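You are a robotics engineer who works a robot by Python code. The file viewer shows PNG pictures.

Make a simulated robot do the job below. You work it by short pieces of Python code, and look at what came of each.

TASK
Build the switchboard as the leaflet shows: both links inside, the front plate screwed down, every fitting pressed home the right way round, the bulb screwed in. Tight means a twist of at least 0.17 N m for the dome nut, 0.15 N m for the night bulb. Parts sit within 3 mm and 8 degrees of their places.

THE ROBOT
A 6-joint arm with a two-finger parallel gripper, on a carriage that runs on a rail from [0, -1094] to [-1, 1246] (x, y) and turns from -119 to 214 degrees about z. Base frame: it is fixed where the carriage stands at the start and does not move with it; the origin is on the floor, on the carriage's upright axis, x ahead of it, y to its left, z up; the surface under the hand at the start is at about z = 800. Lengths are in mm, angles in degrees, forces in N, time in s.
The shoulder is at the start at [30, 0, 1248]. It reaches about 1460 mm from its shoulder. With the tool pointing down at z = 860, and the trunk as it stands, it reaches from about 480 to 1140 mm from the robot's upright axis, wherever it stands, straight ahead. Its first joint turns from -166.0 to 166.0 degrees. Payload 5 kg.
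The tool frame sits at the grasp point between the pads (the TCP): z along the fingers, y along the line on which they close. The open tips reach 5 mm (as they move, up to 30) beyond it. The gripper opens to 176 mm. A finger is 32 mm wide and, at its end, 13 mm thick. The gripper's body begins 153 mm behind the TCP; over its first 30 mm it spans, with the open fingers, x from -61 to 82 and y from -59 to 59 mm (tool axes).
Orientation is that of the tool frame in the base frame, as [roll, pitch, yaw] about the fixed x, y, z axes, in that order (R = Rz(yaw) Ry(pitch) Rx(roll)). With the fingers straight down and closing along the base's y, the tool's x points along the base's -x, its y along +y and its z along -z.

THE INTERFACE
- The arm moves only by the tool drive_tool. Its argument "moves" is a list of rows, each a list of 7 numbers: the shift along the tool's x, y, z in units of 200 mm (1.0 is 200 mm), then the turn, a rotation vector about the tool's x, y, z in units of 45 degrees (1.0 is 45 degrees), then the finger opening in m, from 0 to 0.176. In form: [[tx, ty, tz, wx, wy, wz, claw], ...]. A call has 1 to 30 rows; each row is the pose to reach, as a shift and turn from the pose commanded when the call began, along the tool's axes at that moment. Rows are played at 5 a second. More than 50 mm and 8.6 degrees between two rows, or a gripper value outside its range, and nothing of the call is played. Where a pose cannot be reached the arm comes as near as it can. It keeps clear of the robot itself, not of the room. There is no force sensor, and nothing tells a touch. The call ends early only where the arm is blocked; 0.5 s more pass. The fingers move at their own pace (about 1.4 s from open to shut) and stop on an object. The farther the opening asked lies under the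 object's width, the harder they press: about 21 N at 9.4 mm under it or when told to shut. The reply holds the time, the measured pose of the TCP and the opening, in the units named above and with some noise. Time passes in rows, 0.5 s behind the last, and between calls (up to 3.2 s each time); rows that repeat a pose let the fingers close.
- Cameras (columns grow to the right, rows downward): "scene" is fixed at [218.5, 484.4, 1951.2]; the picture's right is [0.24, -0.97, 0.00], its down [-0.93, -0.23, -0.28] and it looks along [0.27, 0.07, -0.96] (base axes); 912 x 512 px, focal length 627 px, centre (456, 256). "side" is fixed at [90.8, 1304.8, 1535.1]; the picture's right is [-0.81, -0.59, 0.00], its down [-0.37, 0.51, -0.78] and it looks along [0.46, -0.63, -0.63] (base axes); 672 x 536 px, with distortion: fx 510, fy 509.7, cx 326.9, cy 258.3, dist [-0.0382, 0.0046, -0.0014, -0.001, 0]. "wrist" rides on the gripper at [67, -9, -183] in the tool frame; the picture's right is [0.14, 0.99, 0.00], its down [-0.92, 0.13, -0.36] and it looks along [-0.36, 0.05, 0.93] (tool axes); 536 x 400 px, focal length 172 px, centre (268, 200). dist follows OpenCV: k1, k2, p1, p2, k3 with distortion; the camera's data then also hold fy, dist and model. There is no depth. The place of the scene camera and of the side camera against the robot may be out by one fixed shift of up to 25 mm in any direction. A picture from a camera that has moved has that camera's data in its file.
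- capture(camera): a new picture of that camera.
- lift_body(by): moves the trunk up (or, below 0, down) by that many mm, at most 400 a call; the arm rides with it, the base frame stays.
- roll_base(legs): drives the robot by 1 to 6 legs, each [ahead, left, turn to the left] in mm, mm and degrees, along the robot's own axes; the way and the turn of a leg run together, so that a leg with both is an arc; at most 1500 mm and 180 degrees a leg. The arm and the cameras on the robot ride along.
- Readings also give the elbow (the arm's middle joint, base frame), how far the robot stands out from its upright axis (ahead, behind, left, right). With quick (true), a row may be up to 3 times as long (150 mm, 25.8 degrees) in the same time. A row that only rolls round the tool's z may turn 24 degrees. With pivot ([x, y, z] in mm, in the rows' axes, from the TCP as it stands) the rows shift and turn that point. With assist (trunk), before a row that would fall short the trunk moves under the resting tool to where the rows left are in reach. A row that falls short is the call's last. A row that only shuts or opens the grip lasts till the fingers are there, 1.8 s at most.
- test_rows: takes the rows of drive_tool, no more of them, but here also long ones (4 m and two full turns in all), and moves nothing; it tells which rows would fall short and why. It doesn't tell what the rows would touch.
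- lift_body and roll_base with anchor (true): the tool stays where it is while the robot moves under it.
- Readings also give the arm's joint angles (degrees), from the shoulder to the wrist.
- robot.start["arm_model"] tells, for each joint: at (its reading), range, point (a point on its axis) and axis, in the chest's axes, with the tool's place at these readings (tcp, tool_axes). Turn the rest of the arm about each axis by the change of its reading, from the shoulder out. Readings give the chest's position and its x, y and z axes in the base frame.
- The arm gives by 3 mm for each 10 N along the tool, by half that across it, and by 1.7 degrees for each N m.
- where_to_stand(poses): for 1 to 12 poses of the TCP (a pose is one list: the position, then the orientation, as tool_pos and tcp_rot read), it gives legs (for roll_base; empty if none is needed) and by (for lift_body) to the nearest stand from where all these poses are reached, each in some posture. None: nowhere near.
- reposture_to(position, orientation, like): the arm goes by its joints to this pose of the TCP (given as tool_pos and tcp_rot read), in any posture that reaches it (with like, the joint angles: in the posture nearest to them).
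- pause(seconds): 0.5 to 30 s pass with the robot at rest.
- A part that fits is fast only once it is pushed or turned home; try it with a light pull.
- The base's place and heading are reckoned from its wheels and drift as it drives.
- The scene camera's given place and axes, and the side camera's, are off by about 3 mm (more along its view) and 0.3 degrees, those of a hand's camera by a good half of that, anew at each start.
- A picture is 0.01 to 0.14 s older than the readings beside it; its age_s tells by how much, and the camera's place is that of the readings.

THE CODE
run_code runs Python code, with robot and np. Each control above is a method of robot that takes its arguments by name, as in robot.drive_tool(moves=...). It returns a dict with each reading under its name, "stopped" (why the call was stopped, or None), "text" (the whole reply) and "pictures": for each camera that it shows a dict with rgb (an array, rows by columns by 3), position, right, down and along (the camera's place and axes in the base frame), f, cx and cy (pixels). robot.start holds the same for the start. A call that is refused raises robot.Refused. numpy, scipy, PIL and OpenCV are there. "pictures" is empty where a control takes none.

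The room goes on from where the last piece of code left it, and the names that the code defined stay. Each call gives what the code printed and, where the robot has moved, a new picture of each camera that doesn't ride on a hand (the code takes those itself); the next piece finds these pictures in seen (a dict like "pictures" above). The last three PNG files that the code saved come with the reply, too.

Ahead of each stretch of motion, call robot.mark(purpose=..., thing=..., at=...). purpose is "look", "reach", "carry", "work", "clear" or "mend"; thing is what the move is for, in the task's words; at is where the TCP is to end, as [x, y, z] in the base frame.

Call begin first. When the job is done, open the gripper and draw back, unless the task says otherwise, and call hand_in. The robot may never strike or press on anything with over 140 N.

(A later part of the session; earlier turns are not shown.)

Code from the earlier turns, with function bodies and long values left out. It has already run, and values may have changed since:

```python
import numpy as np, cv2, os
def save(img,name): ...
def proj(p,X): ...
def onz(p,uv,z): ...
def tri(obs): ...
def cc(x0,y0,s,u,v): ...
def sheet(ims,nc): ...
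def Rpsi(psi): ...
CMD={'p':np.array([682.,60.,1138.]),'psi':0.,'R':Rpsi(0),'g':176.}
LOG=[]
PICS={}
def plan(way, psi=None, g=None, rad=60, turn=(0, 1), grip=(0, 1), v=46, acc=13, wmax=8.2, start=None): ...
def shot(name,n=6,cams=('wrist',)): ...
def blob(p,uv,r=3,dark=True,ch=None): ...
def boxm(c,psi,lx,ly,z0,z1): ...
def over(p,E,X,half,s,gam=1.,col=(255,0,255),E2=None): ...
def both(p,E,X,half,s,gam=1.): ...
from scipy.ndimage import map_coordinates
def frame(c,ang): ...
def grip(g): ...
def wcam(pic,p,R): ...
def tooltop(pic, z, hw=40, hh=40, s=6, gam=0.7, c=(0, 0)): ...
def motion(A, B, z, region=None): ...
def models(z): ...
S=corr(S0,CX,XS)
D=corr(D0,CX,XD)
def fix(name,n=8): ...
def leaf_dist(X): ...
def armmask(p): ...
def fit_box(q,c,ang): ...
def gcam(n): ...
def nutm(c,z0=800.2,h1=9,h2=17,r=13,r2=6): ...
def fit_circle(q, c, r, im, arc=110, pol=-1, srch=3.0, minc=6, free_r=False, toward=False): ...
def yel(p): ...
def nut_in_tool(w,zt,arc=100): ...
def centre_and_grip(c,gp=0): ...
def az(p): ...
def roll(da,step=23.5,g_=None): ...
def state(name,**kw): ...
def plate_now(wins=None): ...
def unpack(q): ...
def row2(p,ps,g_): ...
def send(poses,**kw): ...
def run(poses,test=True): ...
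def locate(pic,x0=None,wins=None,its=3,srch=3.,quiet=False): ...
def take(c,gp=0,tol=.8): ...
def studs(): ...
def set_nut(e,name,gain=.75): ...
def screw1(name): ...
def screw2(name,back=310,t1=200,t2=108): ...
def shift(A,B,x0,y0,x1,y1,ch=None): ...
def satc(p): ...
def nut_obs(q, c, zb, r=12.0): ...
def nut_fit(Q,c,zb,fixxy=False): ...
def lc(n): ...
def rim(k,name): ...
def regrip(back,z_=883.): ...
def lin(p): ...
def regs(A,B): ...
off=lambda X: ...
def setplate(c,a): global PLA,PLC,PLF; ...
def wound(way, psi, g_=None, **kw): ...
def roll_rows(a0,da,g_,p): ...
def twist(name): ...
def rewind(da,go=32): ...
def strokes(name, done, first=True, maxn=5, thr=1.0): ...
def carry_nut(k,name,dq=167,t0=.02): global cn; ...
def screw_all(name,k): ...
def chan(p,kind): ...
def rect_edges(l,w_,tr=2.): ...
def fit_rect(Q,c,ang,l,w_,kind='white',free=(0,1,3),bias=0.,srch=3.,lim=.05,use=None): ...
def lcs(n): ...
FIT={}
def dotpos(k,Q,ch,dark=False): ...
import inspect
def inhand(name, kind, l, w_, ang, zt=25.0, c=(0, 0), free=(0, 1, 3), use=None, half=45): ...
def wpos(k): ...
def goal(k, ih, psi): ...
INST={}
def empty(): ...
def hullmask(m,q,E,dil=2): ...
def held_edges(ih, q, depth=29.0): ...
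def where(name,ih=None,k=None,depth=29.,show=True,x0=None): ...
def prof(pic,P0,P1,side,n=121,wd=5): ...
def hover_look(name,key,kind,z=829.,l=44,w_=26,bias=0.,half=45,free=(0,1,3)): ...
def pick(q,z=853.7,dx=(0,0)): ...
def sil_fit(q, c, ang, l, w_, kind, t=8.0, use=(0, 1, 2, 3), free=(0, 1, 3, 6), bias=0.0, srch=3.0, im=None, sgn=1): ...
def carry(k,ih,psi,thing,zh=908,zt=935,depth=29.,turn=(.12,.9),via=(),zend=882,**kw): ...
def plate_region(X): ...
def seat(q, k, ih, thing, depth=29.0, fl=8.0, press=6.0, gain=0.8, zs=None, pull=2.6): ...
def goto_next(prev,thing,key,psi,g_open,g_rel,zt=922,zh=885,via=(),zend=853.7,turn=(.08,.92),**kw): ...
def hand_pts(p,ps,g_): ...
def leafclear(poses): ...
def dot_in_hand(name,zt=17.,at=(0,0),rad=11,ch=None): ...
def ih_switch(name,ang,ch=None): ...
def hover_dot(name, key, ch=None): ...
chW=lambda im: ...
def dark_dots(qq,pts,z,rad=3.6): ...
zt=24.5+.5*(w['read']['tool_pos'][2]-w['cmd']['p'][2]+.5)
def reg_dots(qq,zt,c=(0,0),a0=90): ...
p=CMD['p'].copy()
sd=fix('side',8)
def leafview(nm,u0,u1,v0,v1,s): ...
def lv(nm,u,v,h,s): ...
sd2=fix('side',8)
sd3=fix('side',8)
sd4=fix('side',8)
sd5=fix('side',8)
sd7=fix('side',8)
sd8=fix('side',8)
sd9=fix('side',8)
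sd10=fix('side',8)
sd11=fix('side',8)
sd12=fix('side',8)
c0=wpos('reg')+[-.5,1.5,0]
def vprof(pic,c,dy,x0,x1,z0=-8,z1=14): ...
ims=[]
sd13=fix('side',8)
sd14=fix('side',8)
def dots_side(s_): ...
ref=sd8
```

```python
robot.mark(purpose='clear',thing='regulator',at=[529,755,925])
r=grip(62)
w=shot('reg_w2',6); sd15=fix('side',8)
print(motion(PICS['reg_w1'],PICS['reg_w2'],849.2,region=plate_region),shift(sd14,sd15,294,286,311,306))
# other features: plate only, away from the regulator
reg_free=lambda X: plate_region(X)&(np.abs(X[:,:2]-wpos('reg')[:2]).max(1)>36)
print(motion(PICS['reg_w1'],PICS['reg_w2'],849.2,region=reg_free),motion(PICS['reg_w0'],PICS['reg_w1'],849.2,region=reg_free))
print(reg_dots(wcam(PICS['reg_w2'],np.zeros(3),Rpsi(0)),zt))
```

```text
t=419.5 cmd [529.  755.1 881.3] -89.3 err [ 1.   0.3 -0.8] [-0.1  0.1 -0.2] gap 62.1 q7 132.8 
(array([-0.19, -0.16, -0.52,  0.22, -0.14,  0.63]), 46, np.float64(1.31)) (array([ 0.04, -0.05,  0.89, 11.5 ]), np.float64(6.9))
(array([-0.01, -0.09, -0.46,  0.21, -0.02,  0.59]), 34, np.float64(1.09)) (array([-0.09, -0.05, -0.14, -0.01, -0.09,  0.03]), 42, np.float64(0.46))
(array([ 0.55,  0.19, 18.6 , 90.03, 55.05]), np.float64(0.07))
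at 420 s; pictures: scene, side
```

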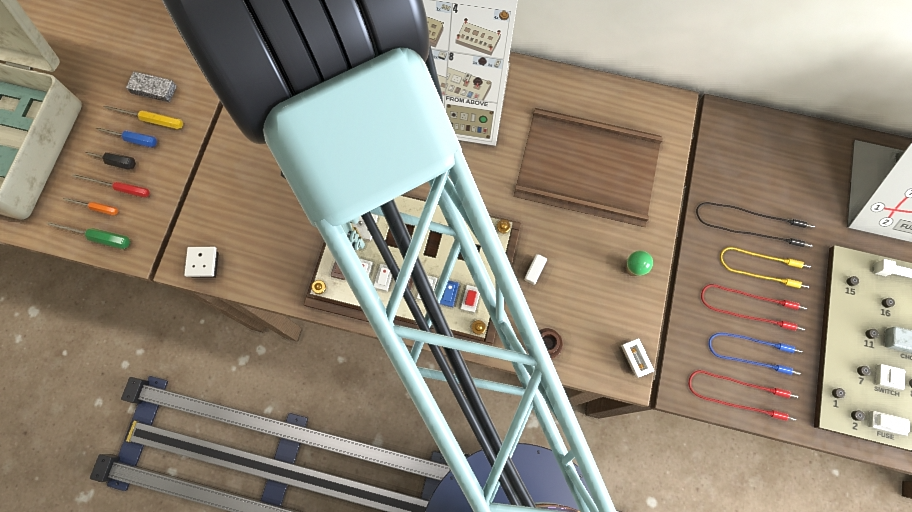

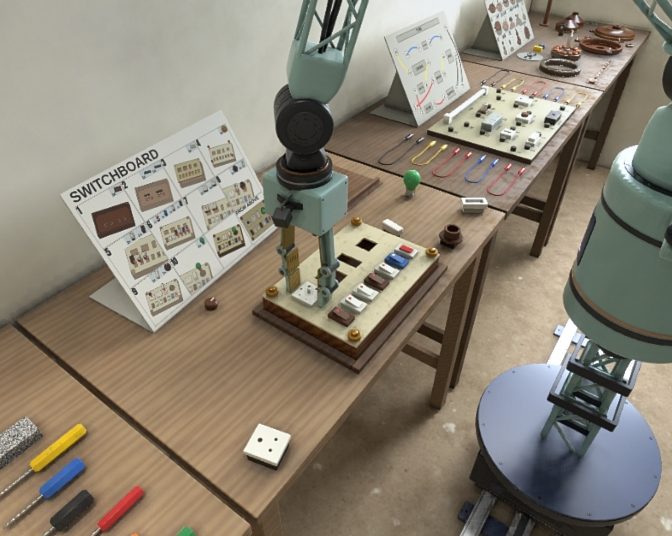

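```python
for n_ in('reg_r0','reg_p4','reg_w0','reg_w1','reg_w2'):
    qq=wcam(PICS[n_],np.zeros(3),Rpsi(0))
    an=np.radians(90+np.array([110,55,0,-55,-110])); Pd=dark_dots(qq,np.c_[.4+18.5*np.cos(an),18.5*np.sin(an)],-zt+.2)
    d_=Pd[4]-Pd[0]
    s1=sil_fit(qq,[.4,0,-zt],90,48,48,'white',use=(2,3),free=(0,3,6),im=(qq['rgb'][...,2]-qq['rgb'][...,1])*6)
    print(n_,Pd.round(2).tolist(),'outer pair',round(np.degrees(np.arctan2(d_[1],d_[0])),2),'edges',s1[0][[0,3,6]].round(2),s1[1:])
ims=[tooltop(PICS[n_],zt,34,34,9,.8) for n_ in('reg_w1','reg_w2')]
save(np.hstack(ims),'a.png')
```

```text
reg_r0 [[-16.98, -6.27], [-14.71, 10.89], [0.48, 19.5], [15.5, 10.88], [17.72, -6.27]] outer pair -0.0 edges [ 1.87 90.56 -0.01] ([21, 22], np.float64(0.41))
reg_p4 [[-16.98, -6.29], [-14.72, 10.91], [0.51, 19.48], [15.53, 10.9], [17.74, -6.28]] outer pair 0.02 edges [-1.01 90.27  1.93] ([21, 22], np.float64(0.2))
reg_w0 [[-16.99, -6.27], [-14.71, 10.9], [0.48, 19.51], [15.53, 10.9], [17.76, -6.27]] outer pair 0.0 edges [ 1.98 90.77 -0.05] ([21, 22], np.float64(0.34))
reg_w1 [[-16.99, -6.26], [-14.72, 10.9], [0.49, 19.48], [15.54, 10.91], [17.76, -6.28]] outer pair -0.04 edges [ 1.88 90.22  0.01] ([21, 22], np.float64(0.34))
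reg_w2 [[-16.93, -6.18], [-14.69, 10.76], [0.56, 18.79], [15.81, 10.92], [18.0, -6.24]] outer pair -0.1 edges [-0.71 90.65  1.93] ([21, 22], np.float64(0.18))
at 420 s; pictures: a.png
```

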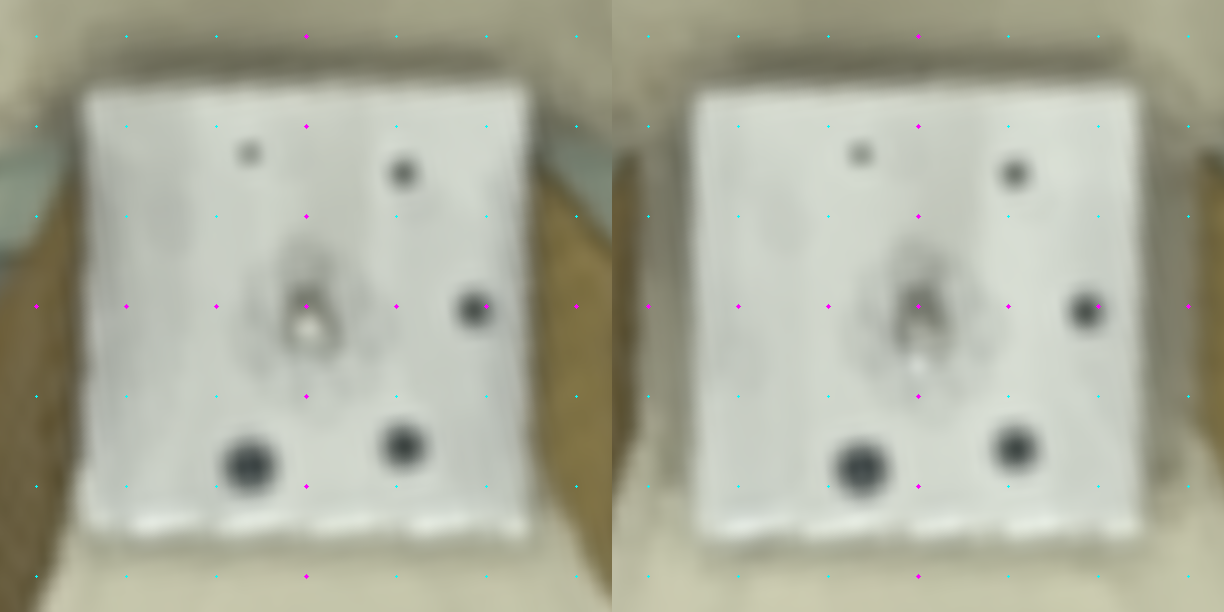

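```python
print(r['text'][:900])
INST['reg']=(48,48,20)
OFF=np.array([1.0,-0.8,-0.4])
p=CMD['p'].copy(); t_=np.array(FIT['SOC'][:2])-OFF[:2]+[.5,1.]
robot.mark(purpose='reach',thing='socket',at=[round(t_[0],1),round(t_[1],1),853.7])
r=run(plan([[p[0],p[1],925],[t_[0],t_[1],925],[t_[0],t_[1],885]],psi=-74.9,g=67,rad=45,grip=(.2,.7),turn=(.1,.9)))
q,xx=hover_look('soc_h','SOC','white',l=54,w_=50,bias=0.5,half=52)
print(sil_fit(q,xx[:3],xx[3],54,50,'white',free=(0,1,3,4,5),bias=.5))
sc=fix('scene',12); sd16=fix('side',12)
X=wpos('reg')+[-30,-30,5]
save(np.hstack([over(sc,[],X,52,6,.8),over(sd16,[],X,52,6,.8)]),'b.png')
```

```text
clock: 419.5
tool_pos: [530.0, 755.4, 880.5]
tcp_rot: [-179.9, 0.1, 90.5]
finger_gap: 62.1
joint angles: [-43.4, 47.7, 0.0, 115.8, 0.0, 16.5, 132.8]
elbow: [398.8, 633.8, 1650.6]
joints allow a turn about the tool's z of: [40.0, -300.0]
trunk travel left (down, up): [-215.0, 135.0]
robot x, y, heading: [-4.0, 283.5, -0.2]
stands out: [599.0, 247.0, 1193.0, 1607.0]
chest position: [0.8, 283.5, 1247.6]
chest axes: [[1.0, -0.0014, 0.0], [0.0014, 1.0, 0.0], [0.0, 0.0, 1.0]]
t=422.4 cmd [ 395.6 1028.9  885. ] -74.9 err [1.4 1.7 0.8] [-0.04 -0.22 -0.2 ] gap 67.2 q7 139.3 
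SOC wrist fit [ 396.4  1029.33  829.     15.13   54.     50.  ] 66 0.22  rel. to tcp [-0.49 -0.09] dpsi 0.14
(array([ 396.53770829, 1028.83869303,  829.        ,   15.08491045,   54.06921446,   48.95681978,    0.5       ]), [19, 19, 21, 22], np.float64(0.23))
at 422 s; pictures: scene, side, a.png, b.png
```

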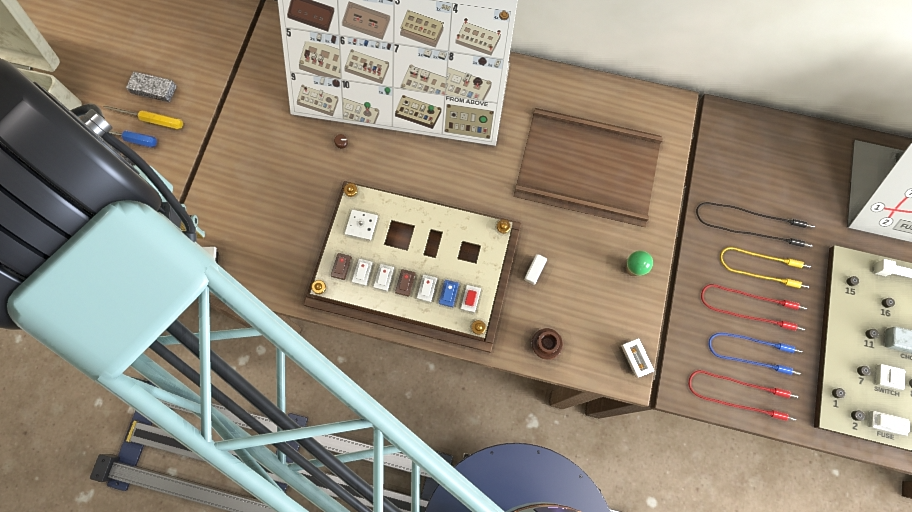

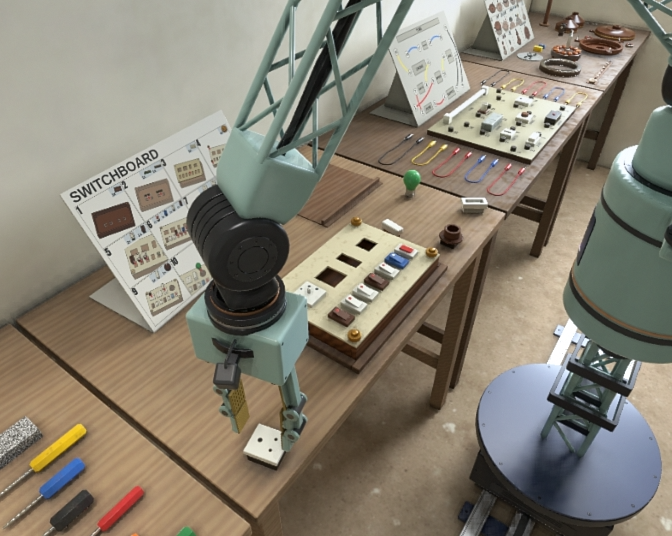

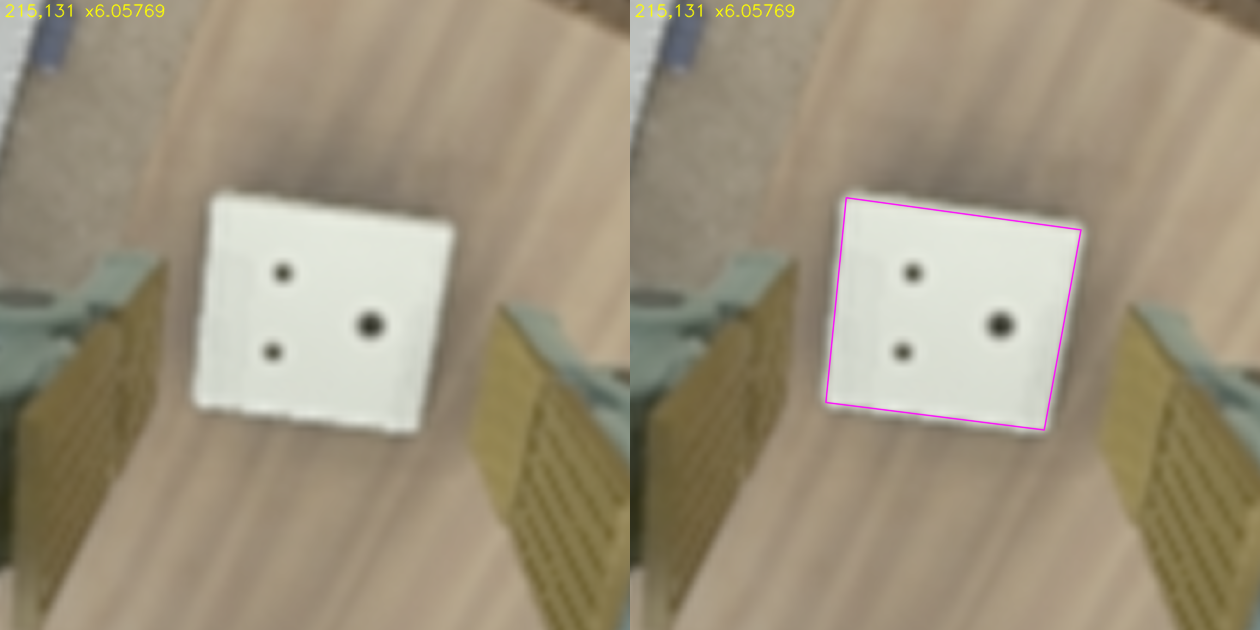

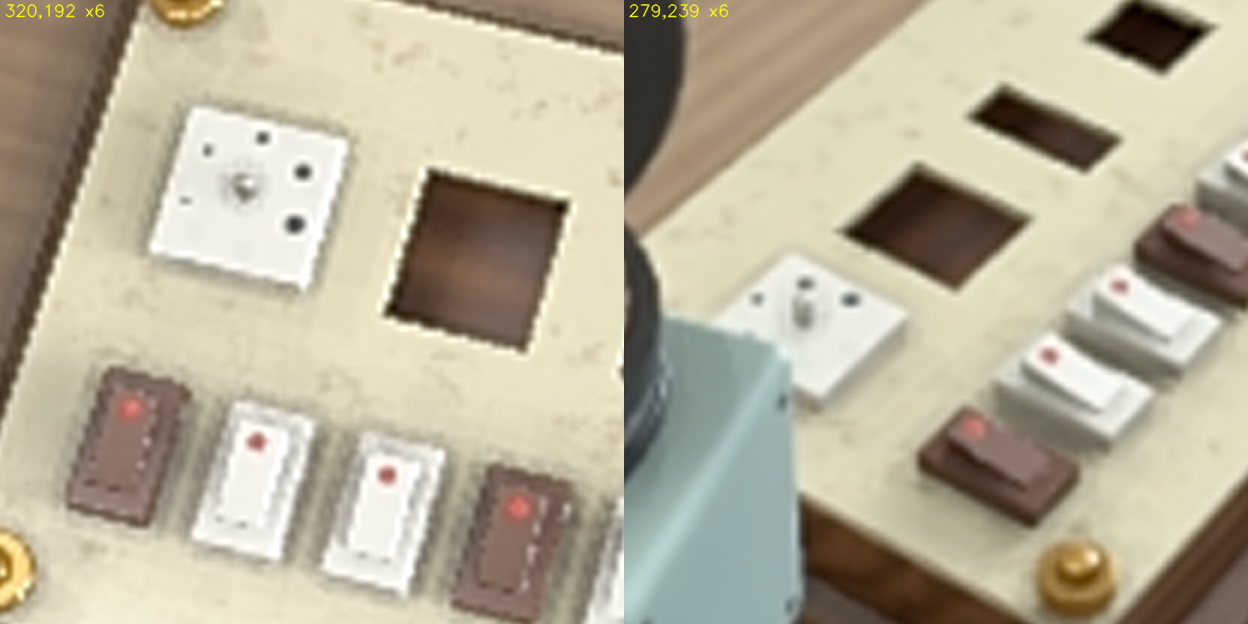

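```python
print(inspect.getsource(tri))
o=plate_now(['soc','fus','hol'])
def dots3(A,B,c,z,a0,idx=(0,-55,-110)):
    out=[]
    for an in idx:
        P=np.array([c[0]+18.5*np.cos(np.radians(a0+an)),c[1]+18.5*np.sin(np.radians(a0+an)),z])
        ua=blob(A,proj(A,[P])[0],r=2.8); ub=blob(B,proj(B,[P])[0],r=2.8); out.append((ua,ub,tri([A,B],[ua,ub])))
    return out
Fs=frame(o[0][:3],o[0][3])
def uvp(P,F=Fs): d=np.asarray(P)[:3]-F[0]; return np.array([d@F[1],d@F[2],P[2]]).round(2)
for t_ in dots3(sc,sd16,c0,857.4,0): print('plate',t_[2], )
for t_ in dots3(S,D,FIT['REG'],829.2,66.4): print('table',t_[2])
Pd=[]
for an in(110,55,0,-55,-110):
    P=np.array([c0[0]+18.5*np.cos(np.radians(an)),c0[1]+18.5*np.sin(np.radians(an)),857.4]); Pd.append(uvp(onz(sc,blob(sc,proj(sc,[P])[0],r=2.8),857.4)))
Pd=np.array(Pd); an=np.radians([110,55,0,-55,-110]); cc=Pd[:,:2]-18.5*np.c_[-np.sin(an),np.cos(an)]; print('regulator centre (u,v)',cc.mean(0).round(2),cc.std(0).round(2))
for k_ in('s1','s2','s3','s4','s5'):
    P=wpos(k_)+[8.95-.3,1.,15.6]; ua=blob(sc,proj(sc,[P])[0],r=3,dark=False,ch=[1,-1,0]); ub=blob(sd16,proj(sd16,[P])[0],r=3,dark=False,ch=[1,-1,0])
    print(k_,uvp(onz(sc,ua,864.8))-[0,8.95,0],tri([sc,sd16],[ua,ub]))
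```

```text
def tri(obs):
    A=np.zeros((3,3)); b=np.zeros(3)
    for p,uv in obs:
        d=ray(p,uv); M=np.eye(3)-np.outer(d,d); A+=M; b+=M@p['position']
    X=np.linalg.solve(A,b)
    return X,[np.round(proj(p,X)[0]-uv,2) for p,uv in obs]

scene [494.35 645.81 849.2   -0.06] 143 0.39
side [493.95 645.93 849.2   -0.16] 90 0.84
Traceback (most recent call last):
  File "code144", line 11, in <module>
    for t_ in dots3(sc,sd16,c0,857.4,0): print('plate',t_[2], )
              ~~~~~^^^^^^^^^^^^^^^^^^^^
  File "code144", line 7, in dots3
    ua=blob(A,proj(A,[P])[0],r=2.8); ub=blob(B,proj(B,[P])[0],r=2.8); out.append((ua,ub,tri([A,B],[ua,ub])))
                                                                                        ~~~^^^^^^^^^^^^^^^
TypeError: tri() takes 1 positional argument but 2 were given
at 422 s; pictures: none, as the robot has not moved
```

```python
def dots3(A,B,c,z,a0,idx=(0,-55,-110)):
    out=[]
    for an in idx:
        P=np.array([c[0]+18.5*np.cos(np.radians(a0+an)),c[1]+18.5*np.sin(np.radians(a0+an)),z])
        ua=blob(A,proj(A,[P])[0],r=2.8); ub=blob(B,proj(B,[P])[0],r=2.8); out.append(tri([(A,ua),(B,ub)]))
    return out
for t_ in dots3(sc,sd16,c0,857.4,0): print('plate',uvp(t_[0]),t_[1])
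for t_ in dots3(S,D,FIT['REG'],829.2,66.4): print('table',t_[0].round(2),t_[1])
Pd=[]
for an in(110,55,0,-55,-110):
    P=np.array([c0[0]+18.5*np.cos(np.radians(an)),c0[1]+18.5*np.sin(np.radians(an)),857.4]); Pd.append(uvp(onz(sc,blob(sc,proj(sc,[P])[0],r=2.8),857.4)))
Pd=np.array(Pd); an=np.radians([110,55,0,-55,-110]); cc=Pd[:,:2]-18.5*np.c_[-np.sin(an),np.cos(an)]; print('regulator centre (u,v)',cc.mean(0).round(2),cc.std(0).round(2))
for k_ in('s1','s2','s3','s4','s5'):
    P=wpos(k_)+[8.95-.3,1.,15.6]; ua=blob(sc,proj(sc,[P])[0],r=3,dark=False,ch=[1,-1,0]); ub=blob(sd16,proj(sd16,[P])[0],r=3,dark=False,ch=[1,-1,0])
    t_=tri([(sc,ua),(sd16,ub)]); print(k_,uvp(onz(sc,ua,864.8))-[0,8.95,0],uvp(t_[0]),t_[1])
for key in('W1','W2','Br1'):
    f=FIT[key]; P=np.array([f[0]+8.95*np.cos(np.radians(f[3])),f[1]+8.95*np.sin(np.radians(f[3])),836.6]); ua=blob(S,proj(S,[P])[0],r=3,dark=False,ch=[1,-1,0]); ub=blob(D,proj(D,[P])[0],r=3,dark=False,ch=[1,-1,0]); t_=tri([(S,ua),(D,ub)]); print(key,t_[0].round(2),t_[1])
```

```text
plate [-108.19   54.11  859.23] [array([-0.05, -0.46]), array([0.39, 0.19])]
plate [-93.3   46.19 857.17] [array([0.01, 0.06]), array([-0.05, -0.03])]
plate [-90.56  29.14 858.72] [array([-0.  , -0.05]), array([0.04, 0.02])]
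table [646.1  876.04 829.64] [array([-0.03, -0.16]), array([0.14, 0.07])]
table [656.95 862.9  829.98] [array([-0.03, -0.18]), array([0.16, 0.08])]
table [652.52 847.02 828.2 ] [array([-0.02, -0.11]), array([0.1 , 0.05])]
regulator centre (u,v) [-108.23   35.37] [0.17 0.32]
s1 [-119.89  -49.59  864.8 ] [-119.87  -40.63  864.96] [array([-0.  , -0.03]), array([0.02, 0.01])]
s2 [-80.43 -49.99 864.8 ] [-80.27 -41.27 865.39] [array([0.  , 0.05]), array([-0.04, -0.02])]
s3 [-40.08 -50.09 864.8 ] [-40.03 -41.16 865.14] [array([-0.  , -0.04]), array([0.03, 0.01])]
s4 [ -0.1  -50.09 864.8 ] [ -0.05 -41.23 865.14] [array([0.  , 0.01]), array([-0., -0.])]
s5 [ 39.8  -50.09 864.8 ] [ 39.95 -41.5  866.15] [array([0.  , 0.02]), array([-0.02, -0.01])]
W1 [ 470.81 1051.41  835.67] [array([-0.01, -0.09]), array([0.1 , 0.05])]
W2 [435.01 938.94 835.81] [array([-0.  , -0.01]), array([0.01, 0.01])]
Br1 [506.47 927.9  835.94] [array([-0.01, -0.06]), array([0.06, 0.03])]
at 422 s; pictures: none, as the robot has not moved
```

```python
q['d']=np.array([-.4,-.4]); q['da']=.1
r=pick(q)
w=shot('soc_g',6); qq=wcam(w,np.zeros(3),Rpsi(0)); zt=24.4+.5*(w['read']['tool_pos'][2]-w['cmd']['p'][2]+.5)
def soc_holes(qq,zt): return dark_dots(qq,[(0,12.5),(-9.6,-9.7),(9.6,-9.7)],-zt+.1,rad=4.5).round(2)
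H=soc_holes(qq,zt); print(zt,H)
sf=sil_fit(qq,[0,0,-zt],90,54,50,'white',use=(2,3),free=(0,3,6)); print(sf)
ih=np.array([H[:,0].mean(),0,-zt,90,54,50.])
E=boxm(ih,90,54,50,-zt,-zt-8)
save(np.hstack([over(qq,[],ih[:3],35,9,.7),over(qq,E,ih[:3],35,9,.7)]),'b.png')
OFF=np.array([0.6,-2.3,-0.6])
if abs(r['finger_gap']-54.7)<1.5 and abs(ih[0])<2.5 and abs(ih[0]-sf[0][0])<.9:
    q=carry('soc',ih,-90,'socket',zt=938); print(soc_holes(wcam(PICS['soc_h'],np.zeros(3),Rpsi(0)),zt))
```

```text
t=423.6 cmd [ 395.2 1028.5  853.7] -74.8 err [ 2.7  1.  -1. ] [ 0.05 -0.19 -0.3 ] gap 67.2 q7 139.2 
t=424.7 cmd [ 395.2 1028.5  853.7] -74.8 err [ 2.6  0.9 -0.6] [ 0.08 -0.29 -0.3 ] gap 54.8 q7 139.2 
24.349999999999987 [[ -0.81  12.31]
 [-10.4  -10.1 ]
 [  9.04  -9.93]]
(array([ -0.30300398,   0.        , -24.35      ,  89.93622654,  54.        ,  50.        ,   0.21956408]), [24, 25], np.float64(0.34))
t=428.0 cmd [528.8 682.3 908. ] -90.0 err [ 1.5 -0.4  0.7] [-0.  -0.1 -0.2] gap 54.8 q7 129.6 
located [ 0.49 -3.47 -0.35 -0.07  0.07 -0.31] 104 0.32
   true tcp [529.26 678.88 907.65] twist -0.31
   part foot [529.2  679.54 854.3 ] top [529.23 679.57 883.3 ] -> move by [0.17 1.23] turn by 0.18
[[ -0.82  12.29]
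 [-10.4  -10.06]
 [  9.01  -9.92]]
at 428 s; pictures: scene, side, b.png, a.png
```

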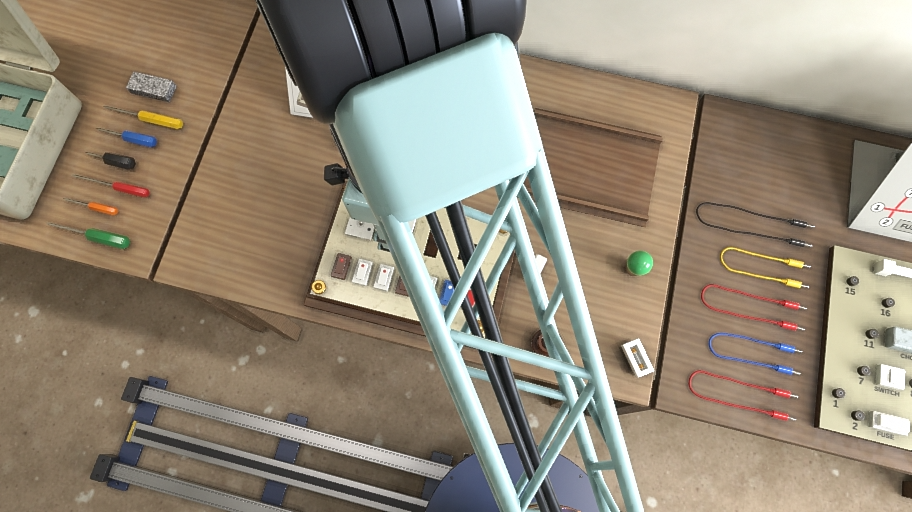

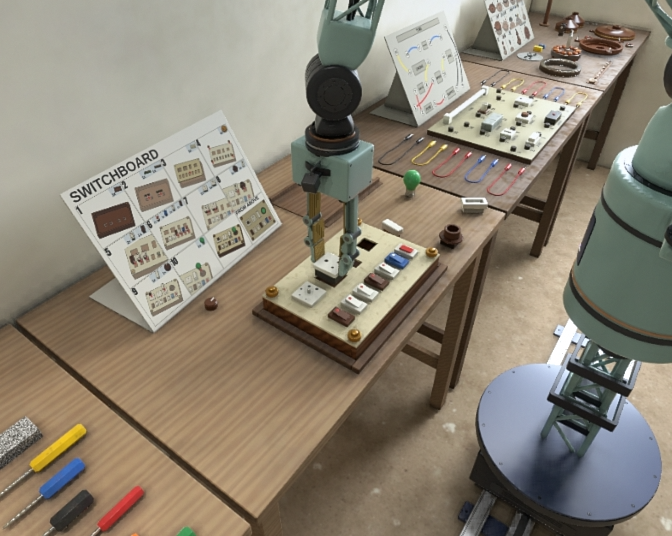

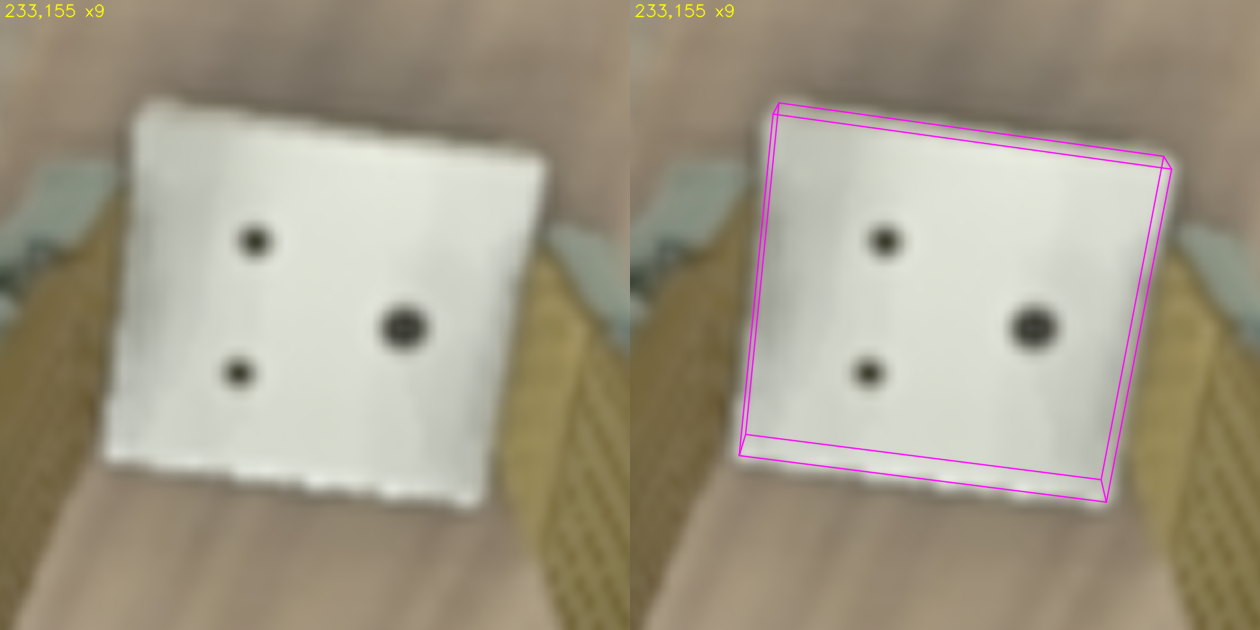

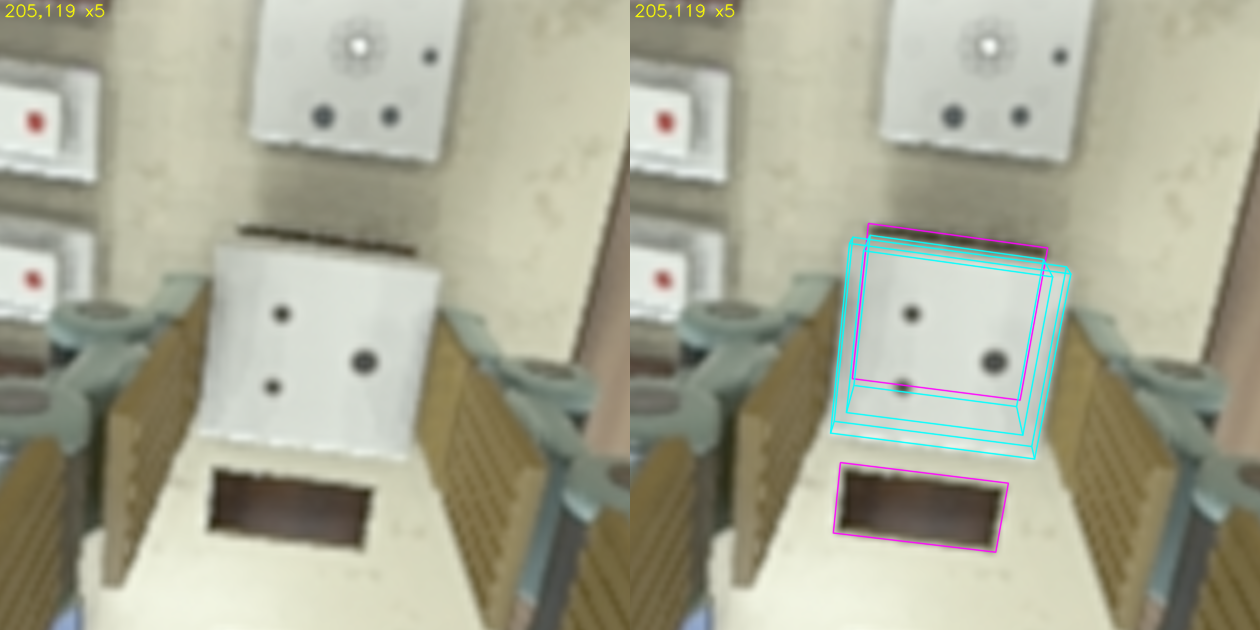

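```python
def seat(q,k,ih,thing,depth=29.,fl=8.,press=7.,gain=.8,zs=None,pull=2.4,loc=None):
    loc=loc or (lambda n_: where(n_,ih,k,depth=depth))
    p=CMD['p']+np.r_[gain*q['err'],0]; ps=CMD['psi']+(.7*q['eang'] if abs(q['eang'])>.3 else 0); g_=CMD['g']
    dz=.5*(q['tp'][2]-CMD['p'][2])+.5*OFF[2]
    z_in=849.2-ih[2]+depth-dz; z_seat=(849.2-ih[2]+fl if zs is None else zs)-dz
    robot.mark(purpose='work',thing=thing,at=[round(p[0],1),round(p[1],1),round(z_seat,1)])
    z0=p[2]; r=send([(np.r_[p[:2],z_],ps,g_) for z_ in(z0-1,(z0-1+z_in)/2,z_in-2.5,z_in-6.5)])
    if r['tool_pos'][2]-CMD['p'][2]>2.6: print('NOT IN'); return None
    zz=CMD['p'][2]; n=max(1,int(round((zz-z_seat)/5)))
    r=send([(np.r_[p[:2],z_],ps,g_) for z_ in list(np.linspace(zz,z_seat-.5,n+1)[1:])+[z_seat-press*.7,z_seat-press,z_seat-press]])
    q1=loc(k+'_p')
    if q1['tp'][2]>z_seat+dz+1.8: print('NOT HOME'); return q1
    zn=q1['tp'][2]-dz
    r=send([(np.r_[p[:2],z_],ps,g_) for z_ in(zn-1.5,zn+pull,zn+pull,zn+pull)])
    q2=loc(k+'_t')
    print('pull: hand moved',motion(PICS[k+'_p'],PICS[k+'_t'],849.2,region=plate_region))
    return q2
q=seat(q,'soc',ih,'socket',gain=.8); print([soc_holes(wcam(PICS[n_],np.zeros(3),Rpsi(0)),zt).tolist() for n_ in('soc_p','soc_t') if n_ in PICS])
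```

```text
t=429.2 cmd [528.9 683.3 896.5] -90.0 err [ 1.3 -0.7 -1.5] [-0.  -0.1 -0.2] gap 54.8 q7 129.6 
t=430.4 cmd [528.9 683.3 875. ] -90.0 err [ 1.  -1.   7.6] [-0.1 -0.1 -0.1] gap 54.8 q7 130.0 
located [ 1.44 -3.33  6.26 -0.25  0.76 -0.14] 99 0.39
   true tcp [530.34 679.99 881.29] twist -0.14
   part foot [529.63 680.48 827.94] top [530.02 680.61 856.94] -> move by [-0.26  0.29] turn by 0.0
t=431.3 cmd [528.9 683.3 884.2] -90.0 err [ 2.3 -0.5 -0.1] [-0.3  0.  -0.3] gap 54.8 q7 130.0 
located [ 1.92 -2.85 -1.07 -0.26  0.85 -0.27] 97 0.25
   true tcp [530.82 680.48 883.09] twist -0.27
   part foot [530.03 680.96 829.75] top [530.46 681.09 858.74] -> move by [-0.67 -0.19] turn by 0.14
pull: hand moved (array([ 0.36,  0.46,  1.73, -0.08,  0.06, -0.08]), 83, np.float64(0.75))
[[[-0.77, 12.31], [-10.37, -10.06], [9.05, -9.93]], [[-0.78, 12.31], [-10.36, -10.06], [9.05, -9.93]]]
at 431 s; pictures: scene, side, a.png
```

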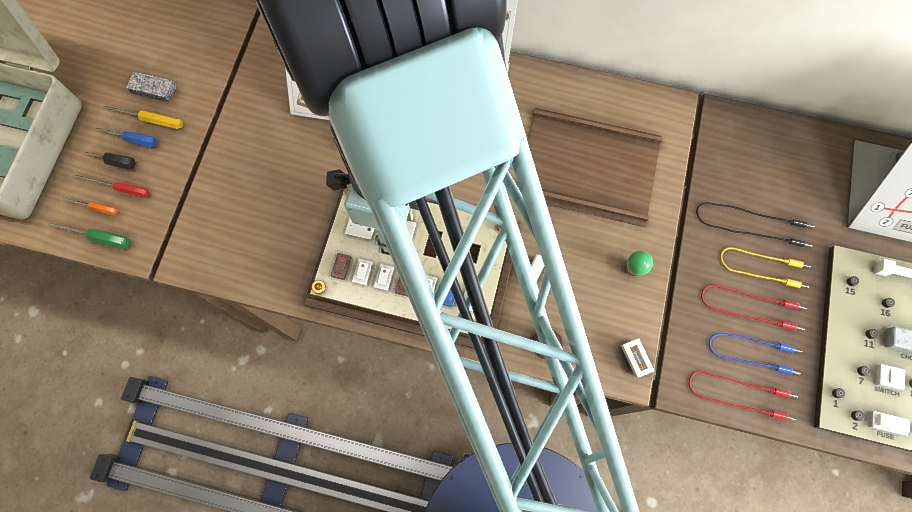

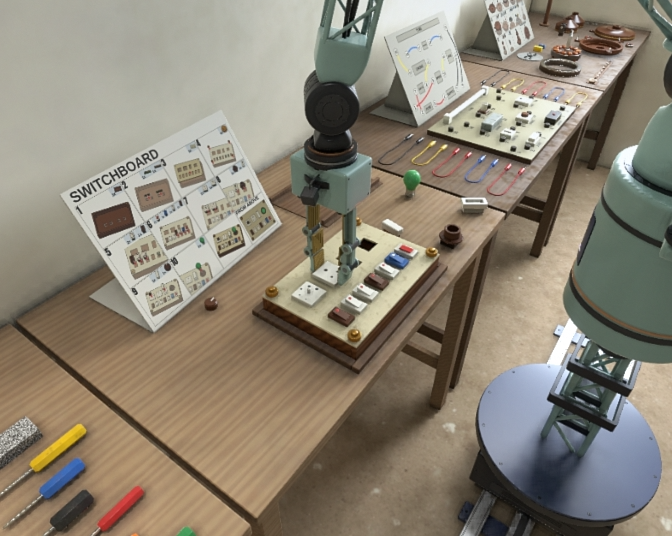

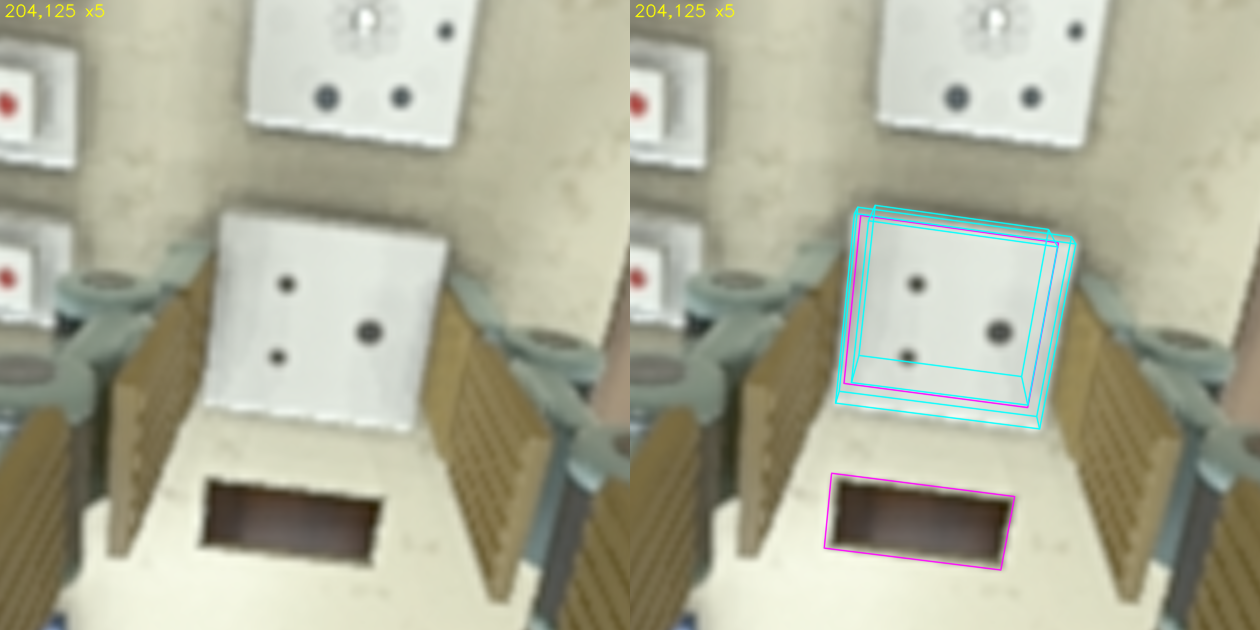

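```python
for i in range(1,22): print(i,LOG[i][1]['clock'],LOG[i][0]['p'].round(1),LOG[i][0]['g'],LOG[i][1]['tool_pos'])
p=CMD['p'].copy(); ps=CMD['psi']
robot.mark(purpose='mend',thing='socket',at=[529,683,882])
r=send([(np.r_[p[:2],z_],ps,0) for z_ in(881,877,874,874,874,877,879.5,881,881.5,881.5,881.5)])
shot('soc_a0',5); print(motion(PICS['soc_p'],PICS['soc_a0'],849.2,region=plate_region))
for j,z_ in enumerate((882.8,883.5,884.2)):
    r=send([(np.r_[p[:2],z_],ps,0)]*3); shot('soc_a%d'%(j+1),5); m=motion(PICS['soc_a0'],PICS['soc_a%d'%(j+1)],849.2,region=plate_region); print(z_,m)
    if m[0][2]>.5: break
```

```text
1 8.0 [718.6 540.6 835.3] 32.0 [719.2, 540.4, 835.1]
2 9.0 [718.6 540.6 835.3] 4.0 [719.4, 540.9, 836.2]
3 11.7 [480.2 585.  854. ] 4.0 [479.0, 584.9, 853.7]
4 12.8 [483.  585.6 843. ] 4.0 [482.5, 585.5, 844.5]
5 13.4 [483.  585.6 838. ] 4.0 [482.5, 585.5, 844.5]
6 14.0 [483.  585.6 846.5] 4.0 [482.5, 585.6, 844.5]
7 14.6 [483.  585.6 846.5] 28.0 [483.1, 586.3, 848.4]
8 17.4 [691.2 717.2 835.8] 28.0 [691.5, 718.0, 836.9]
9 18.1 [691.2 717.2 835.8] 0.0 [690.3, 717.3, 837.0]
10 20.8 [482.8 705.4 854. ] 0.0 [484.3, 705.4, 852.8]
11 22.1 [482.  705.5 840. ] 0.0 [482.8, 705.5, 845.6]
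12 22.8 [482.  705.5 846.5] 0.0 [481.9, 705.9, 845.2]
13 23.5 [482.  705.5 846.5] 38.0 [481.6, 705.2, 846.7]
14 27.1 [799.2 399.1 862. ] 38.0 [800.4, 399.0, 861.9]
15 28.4 [798.5 399.9 840. ] 38.0 [798.0, 398.9, 841.3]
16 29.1 [798.5 399.9 840. ] 0.0 [797.9, 399.0, 841.1]
17 30.4 [798.5 399.9 868. ] 0.0 [798.2, 399.7, 868.2]
18 34.9 [522.6 643.5 885.5] 0.0 [521.8, 643.9, 886.0]
19 36.1 [522.4 643.7 876.5] 0.0 [522.4, 644.0, 877.0]
20 37.2 [522.4 643.7 865. ] 0.0 [523.8, 643.6, 869.4]
21 38.3 [522.4 643.7 869. ] 37.0 [521.6, 644.4, 867.9]
t=433.6 cmd [528.9 683.3 881.5] -90.0 err [ 0.2 -0.6 -0.4] [-0.1  0.  -0.3] gap 54.8 q7 129.5 
(array([ 0.21,  0.38, -0.36,  0.05,  0.05, -0.08]), 84, np.float64(1.34))
t=434.3 cmd [528.9 683.3 882.8] -90.0 err [ 0.9 -0.4  0.5] [-0.1  0.  -0.2] gap 54.8 q7 129.4 
882.8 (array([-0.25, -0.07,  1.07,  0.1 , -0.36,  0.08]), 84, np.float64(1.18))
at 434 s; pictures: scene, side
```

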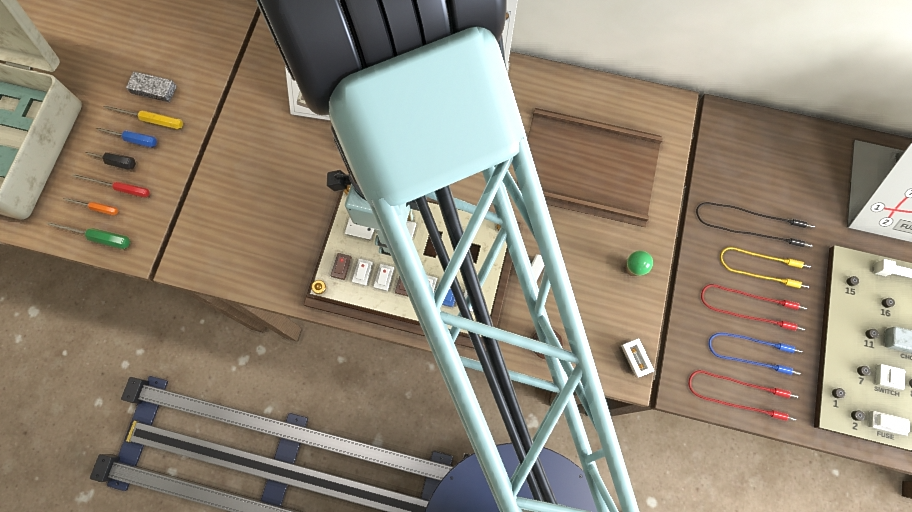

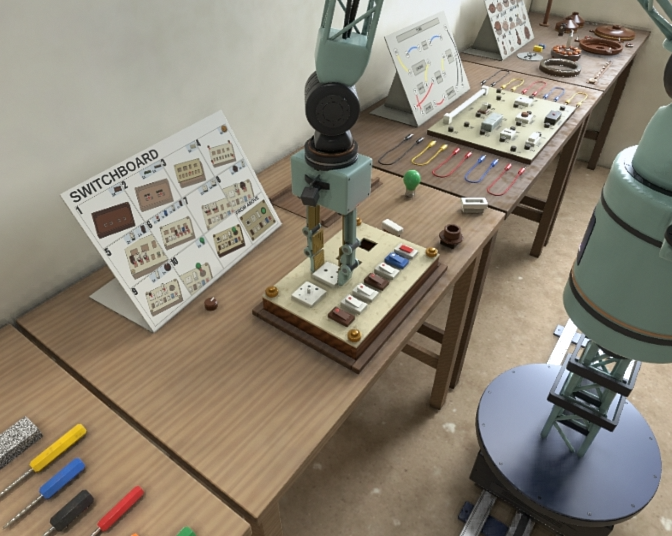

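```python
INST['soc']=(54,50,9)
robot.mark(purpose='clear',thing='socket',at=[529,683,903])
r=send([(np.r_[p[:2],881.3],ps,0),(np.r_[p[:2],881.3],ps,64)])
t_=wpos('s3')[:2]-np.array([.7,-2.8])
robot.mark(purpose='mend',thing='white switch',at=[round(t_[0],1),round(t_[1],1),882.3])
r=run(plan([[p[0],p[1],906],[t_[0],t_[1],906],[t_[0],t_[1],882.3]],g=57,rad=20,grip=(.3,.6),v=30,acc=10))
w=shot('s3_c0',5); zt=24.5; print(dot_in_hand('s3_c0',17,at=(0,9),rad=5))
save(over(gcam('s3_c0'),[],wpos('s3'),63,8,.7),'a.png')
```

```text
t=435.0 cmd [528.9 683.3 881.3] -90.0 err [ 1.7 -0.4  0.8] [-0.1  0.  -0.2] gap 64.1 q7 129.4 
t=436.9 cmd [443.6 687.8 882.3] -90.0 err [ 1.6 -1.3 -1.3] [-0.  -0.1 -0.3] gap 57.1 q7 135.8 
(array([275.48, 193.86]), array([  0.24,   8.97, -17.  ]))
at 437 s; pictures: scene, side, a.png
```

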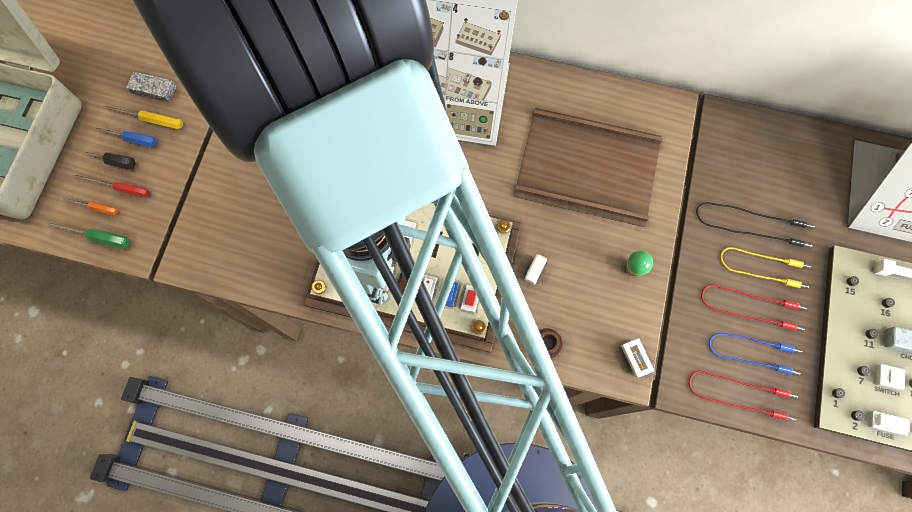

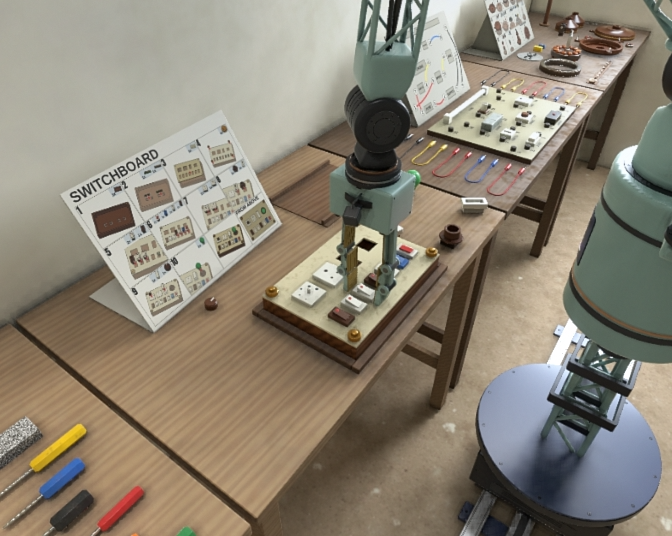

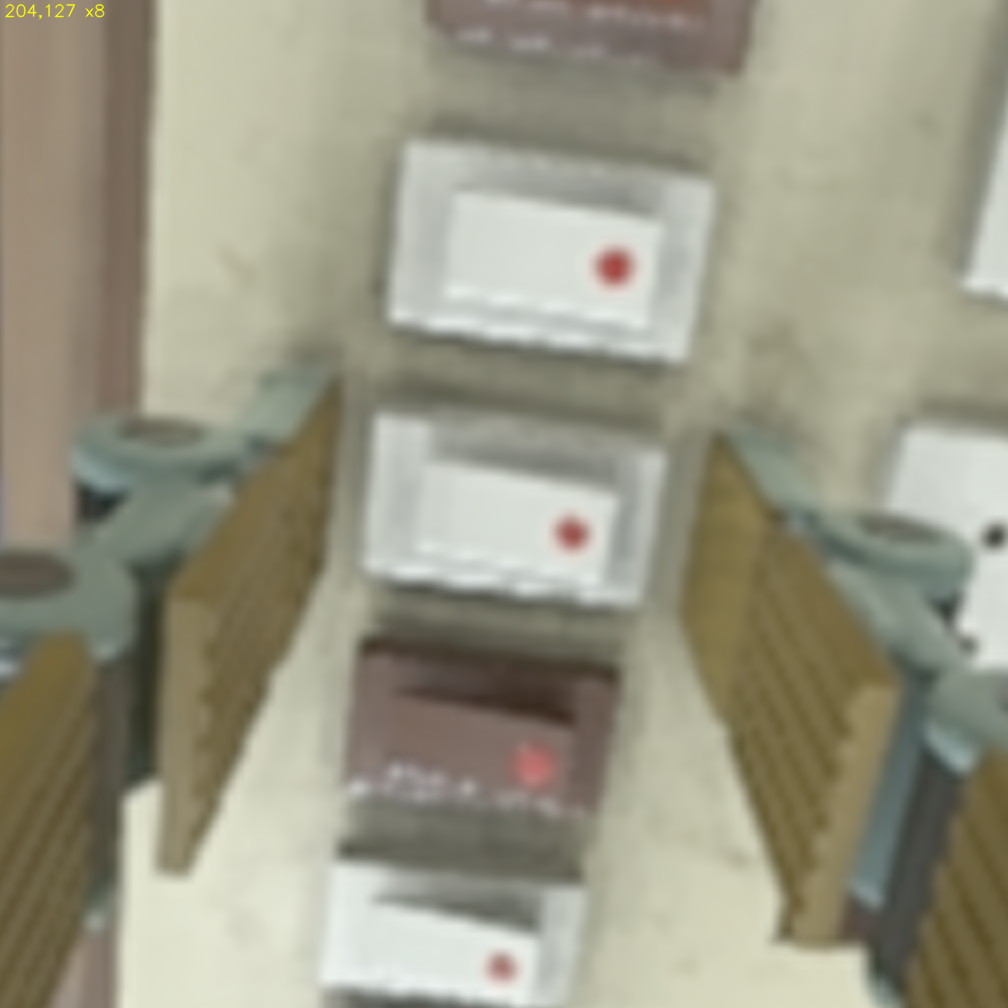

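```python
p=CMD['p'].copy()
r=grip(0); shot('s3_c1',5); sa=fix('side',6)
r=send([(p+[0,0,1.8],-90,0)]*3); shot('s3_c2',5); sb=fix('side',6)
u=proj(sa,[wpos('s3')+[9,1,15]])[0].astype(int)
print(motion(PICS['s3_c1'],PICS['s3_c2'],853,region=plate_region),shift(sa,sb,u[0]-5,u[1]-4,u[0]+12,u[1]+12),dot_in_hand('s3_c1',17,at=(0,9),rad=5),dot_in_hand('s3_c2',17,at=(0,9),rad=5))
```

```text
t=437.9 cmd [443.6 687.8 882.3] -90.0 err [ 1.7 -1.2 -1.1] [-0.  -0.2 -0.2] gap 44.9 q7 136.1 
t=438.6 cmd [443.6 687.8 884.1] -90.0 err [ 1.7 -1.2 -2.9] [-0.  -0.2 -0.2] gap 44.9 q7 136.1 
(array([ 0.02, -0.  ,  0.07,  0.  ,  0.04, -0.  ]), 84, np.float64(0.22)) (array([-0.01, -0.02,  1.  ,  0.23]), np.float64(3.7)) (array([275.71, 193.79]), array([  0.11,   9.23, -17.  ])) (array([275.7, 193.8]), array([  0.12,   9.23, -17.  ]))
at 439 s; pictures: scene, side
```

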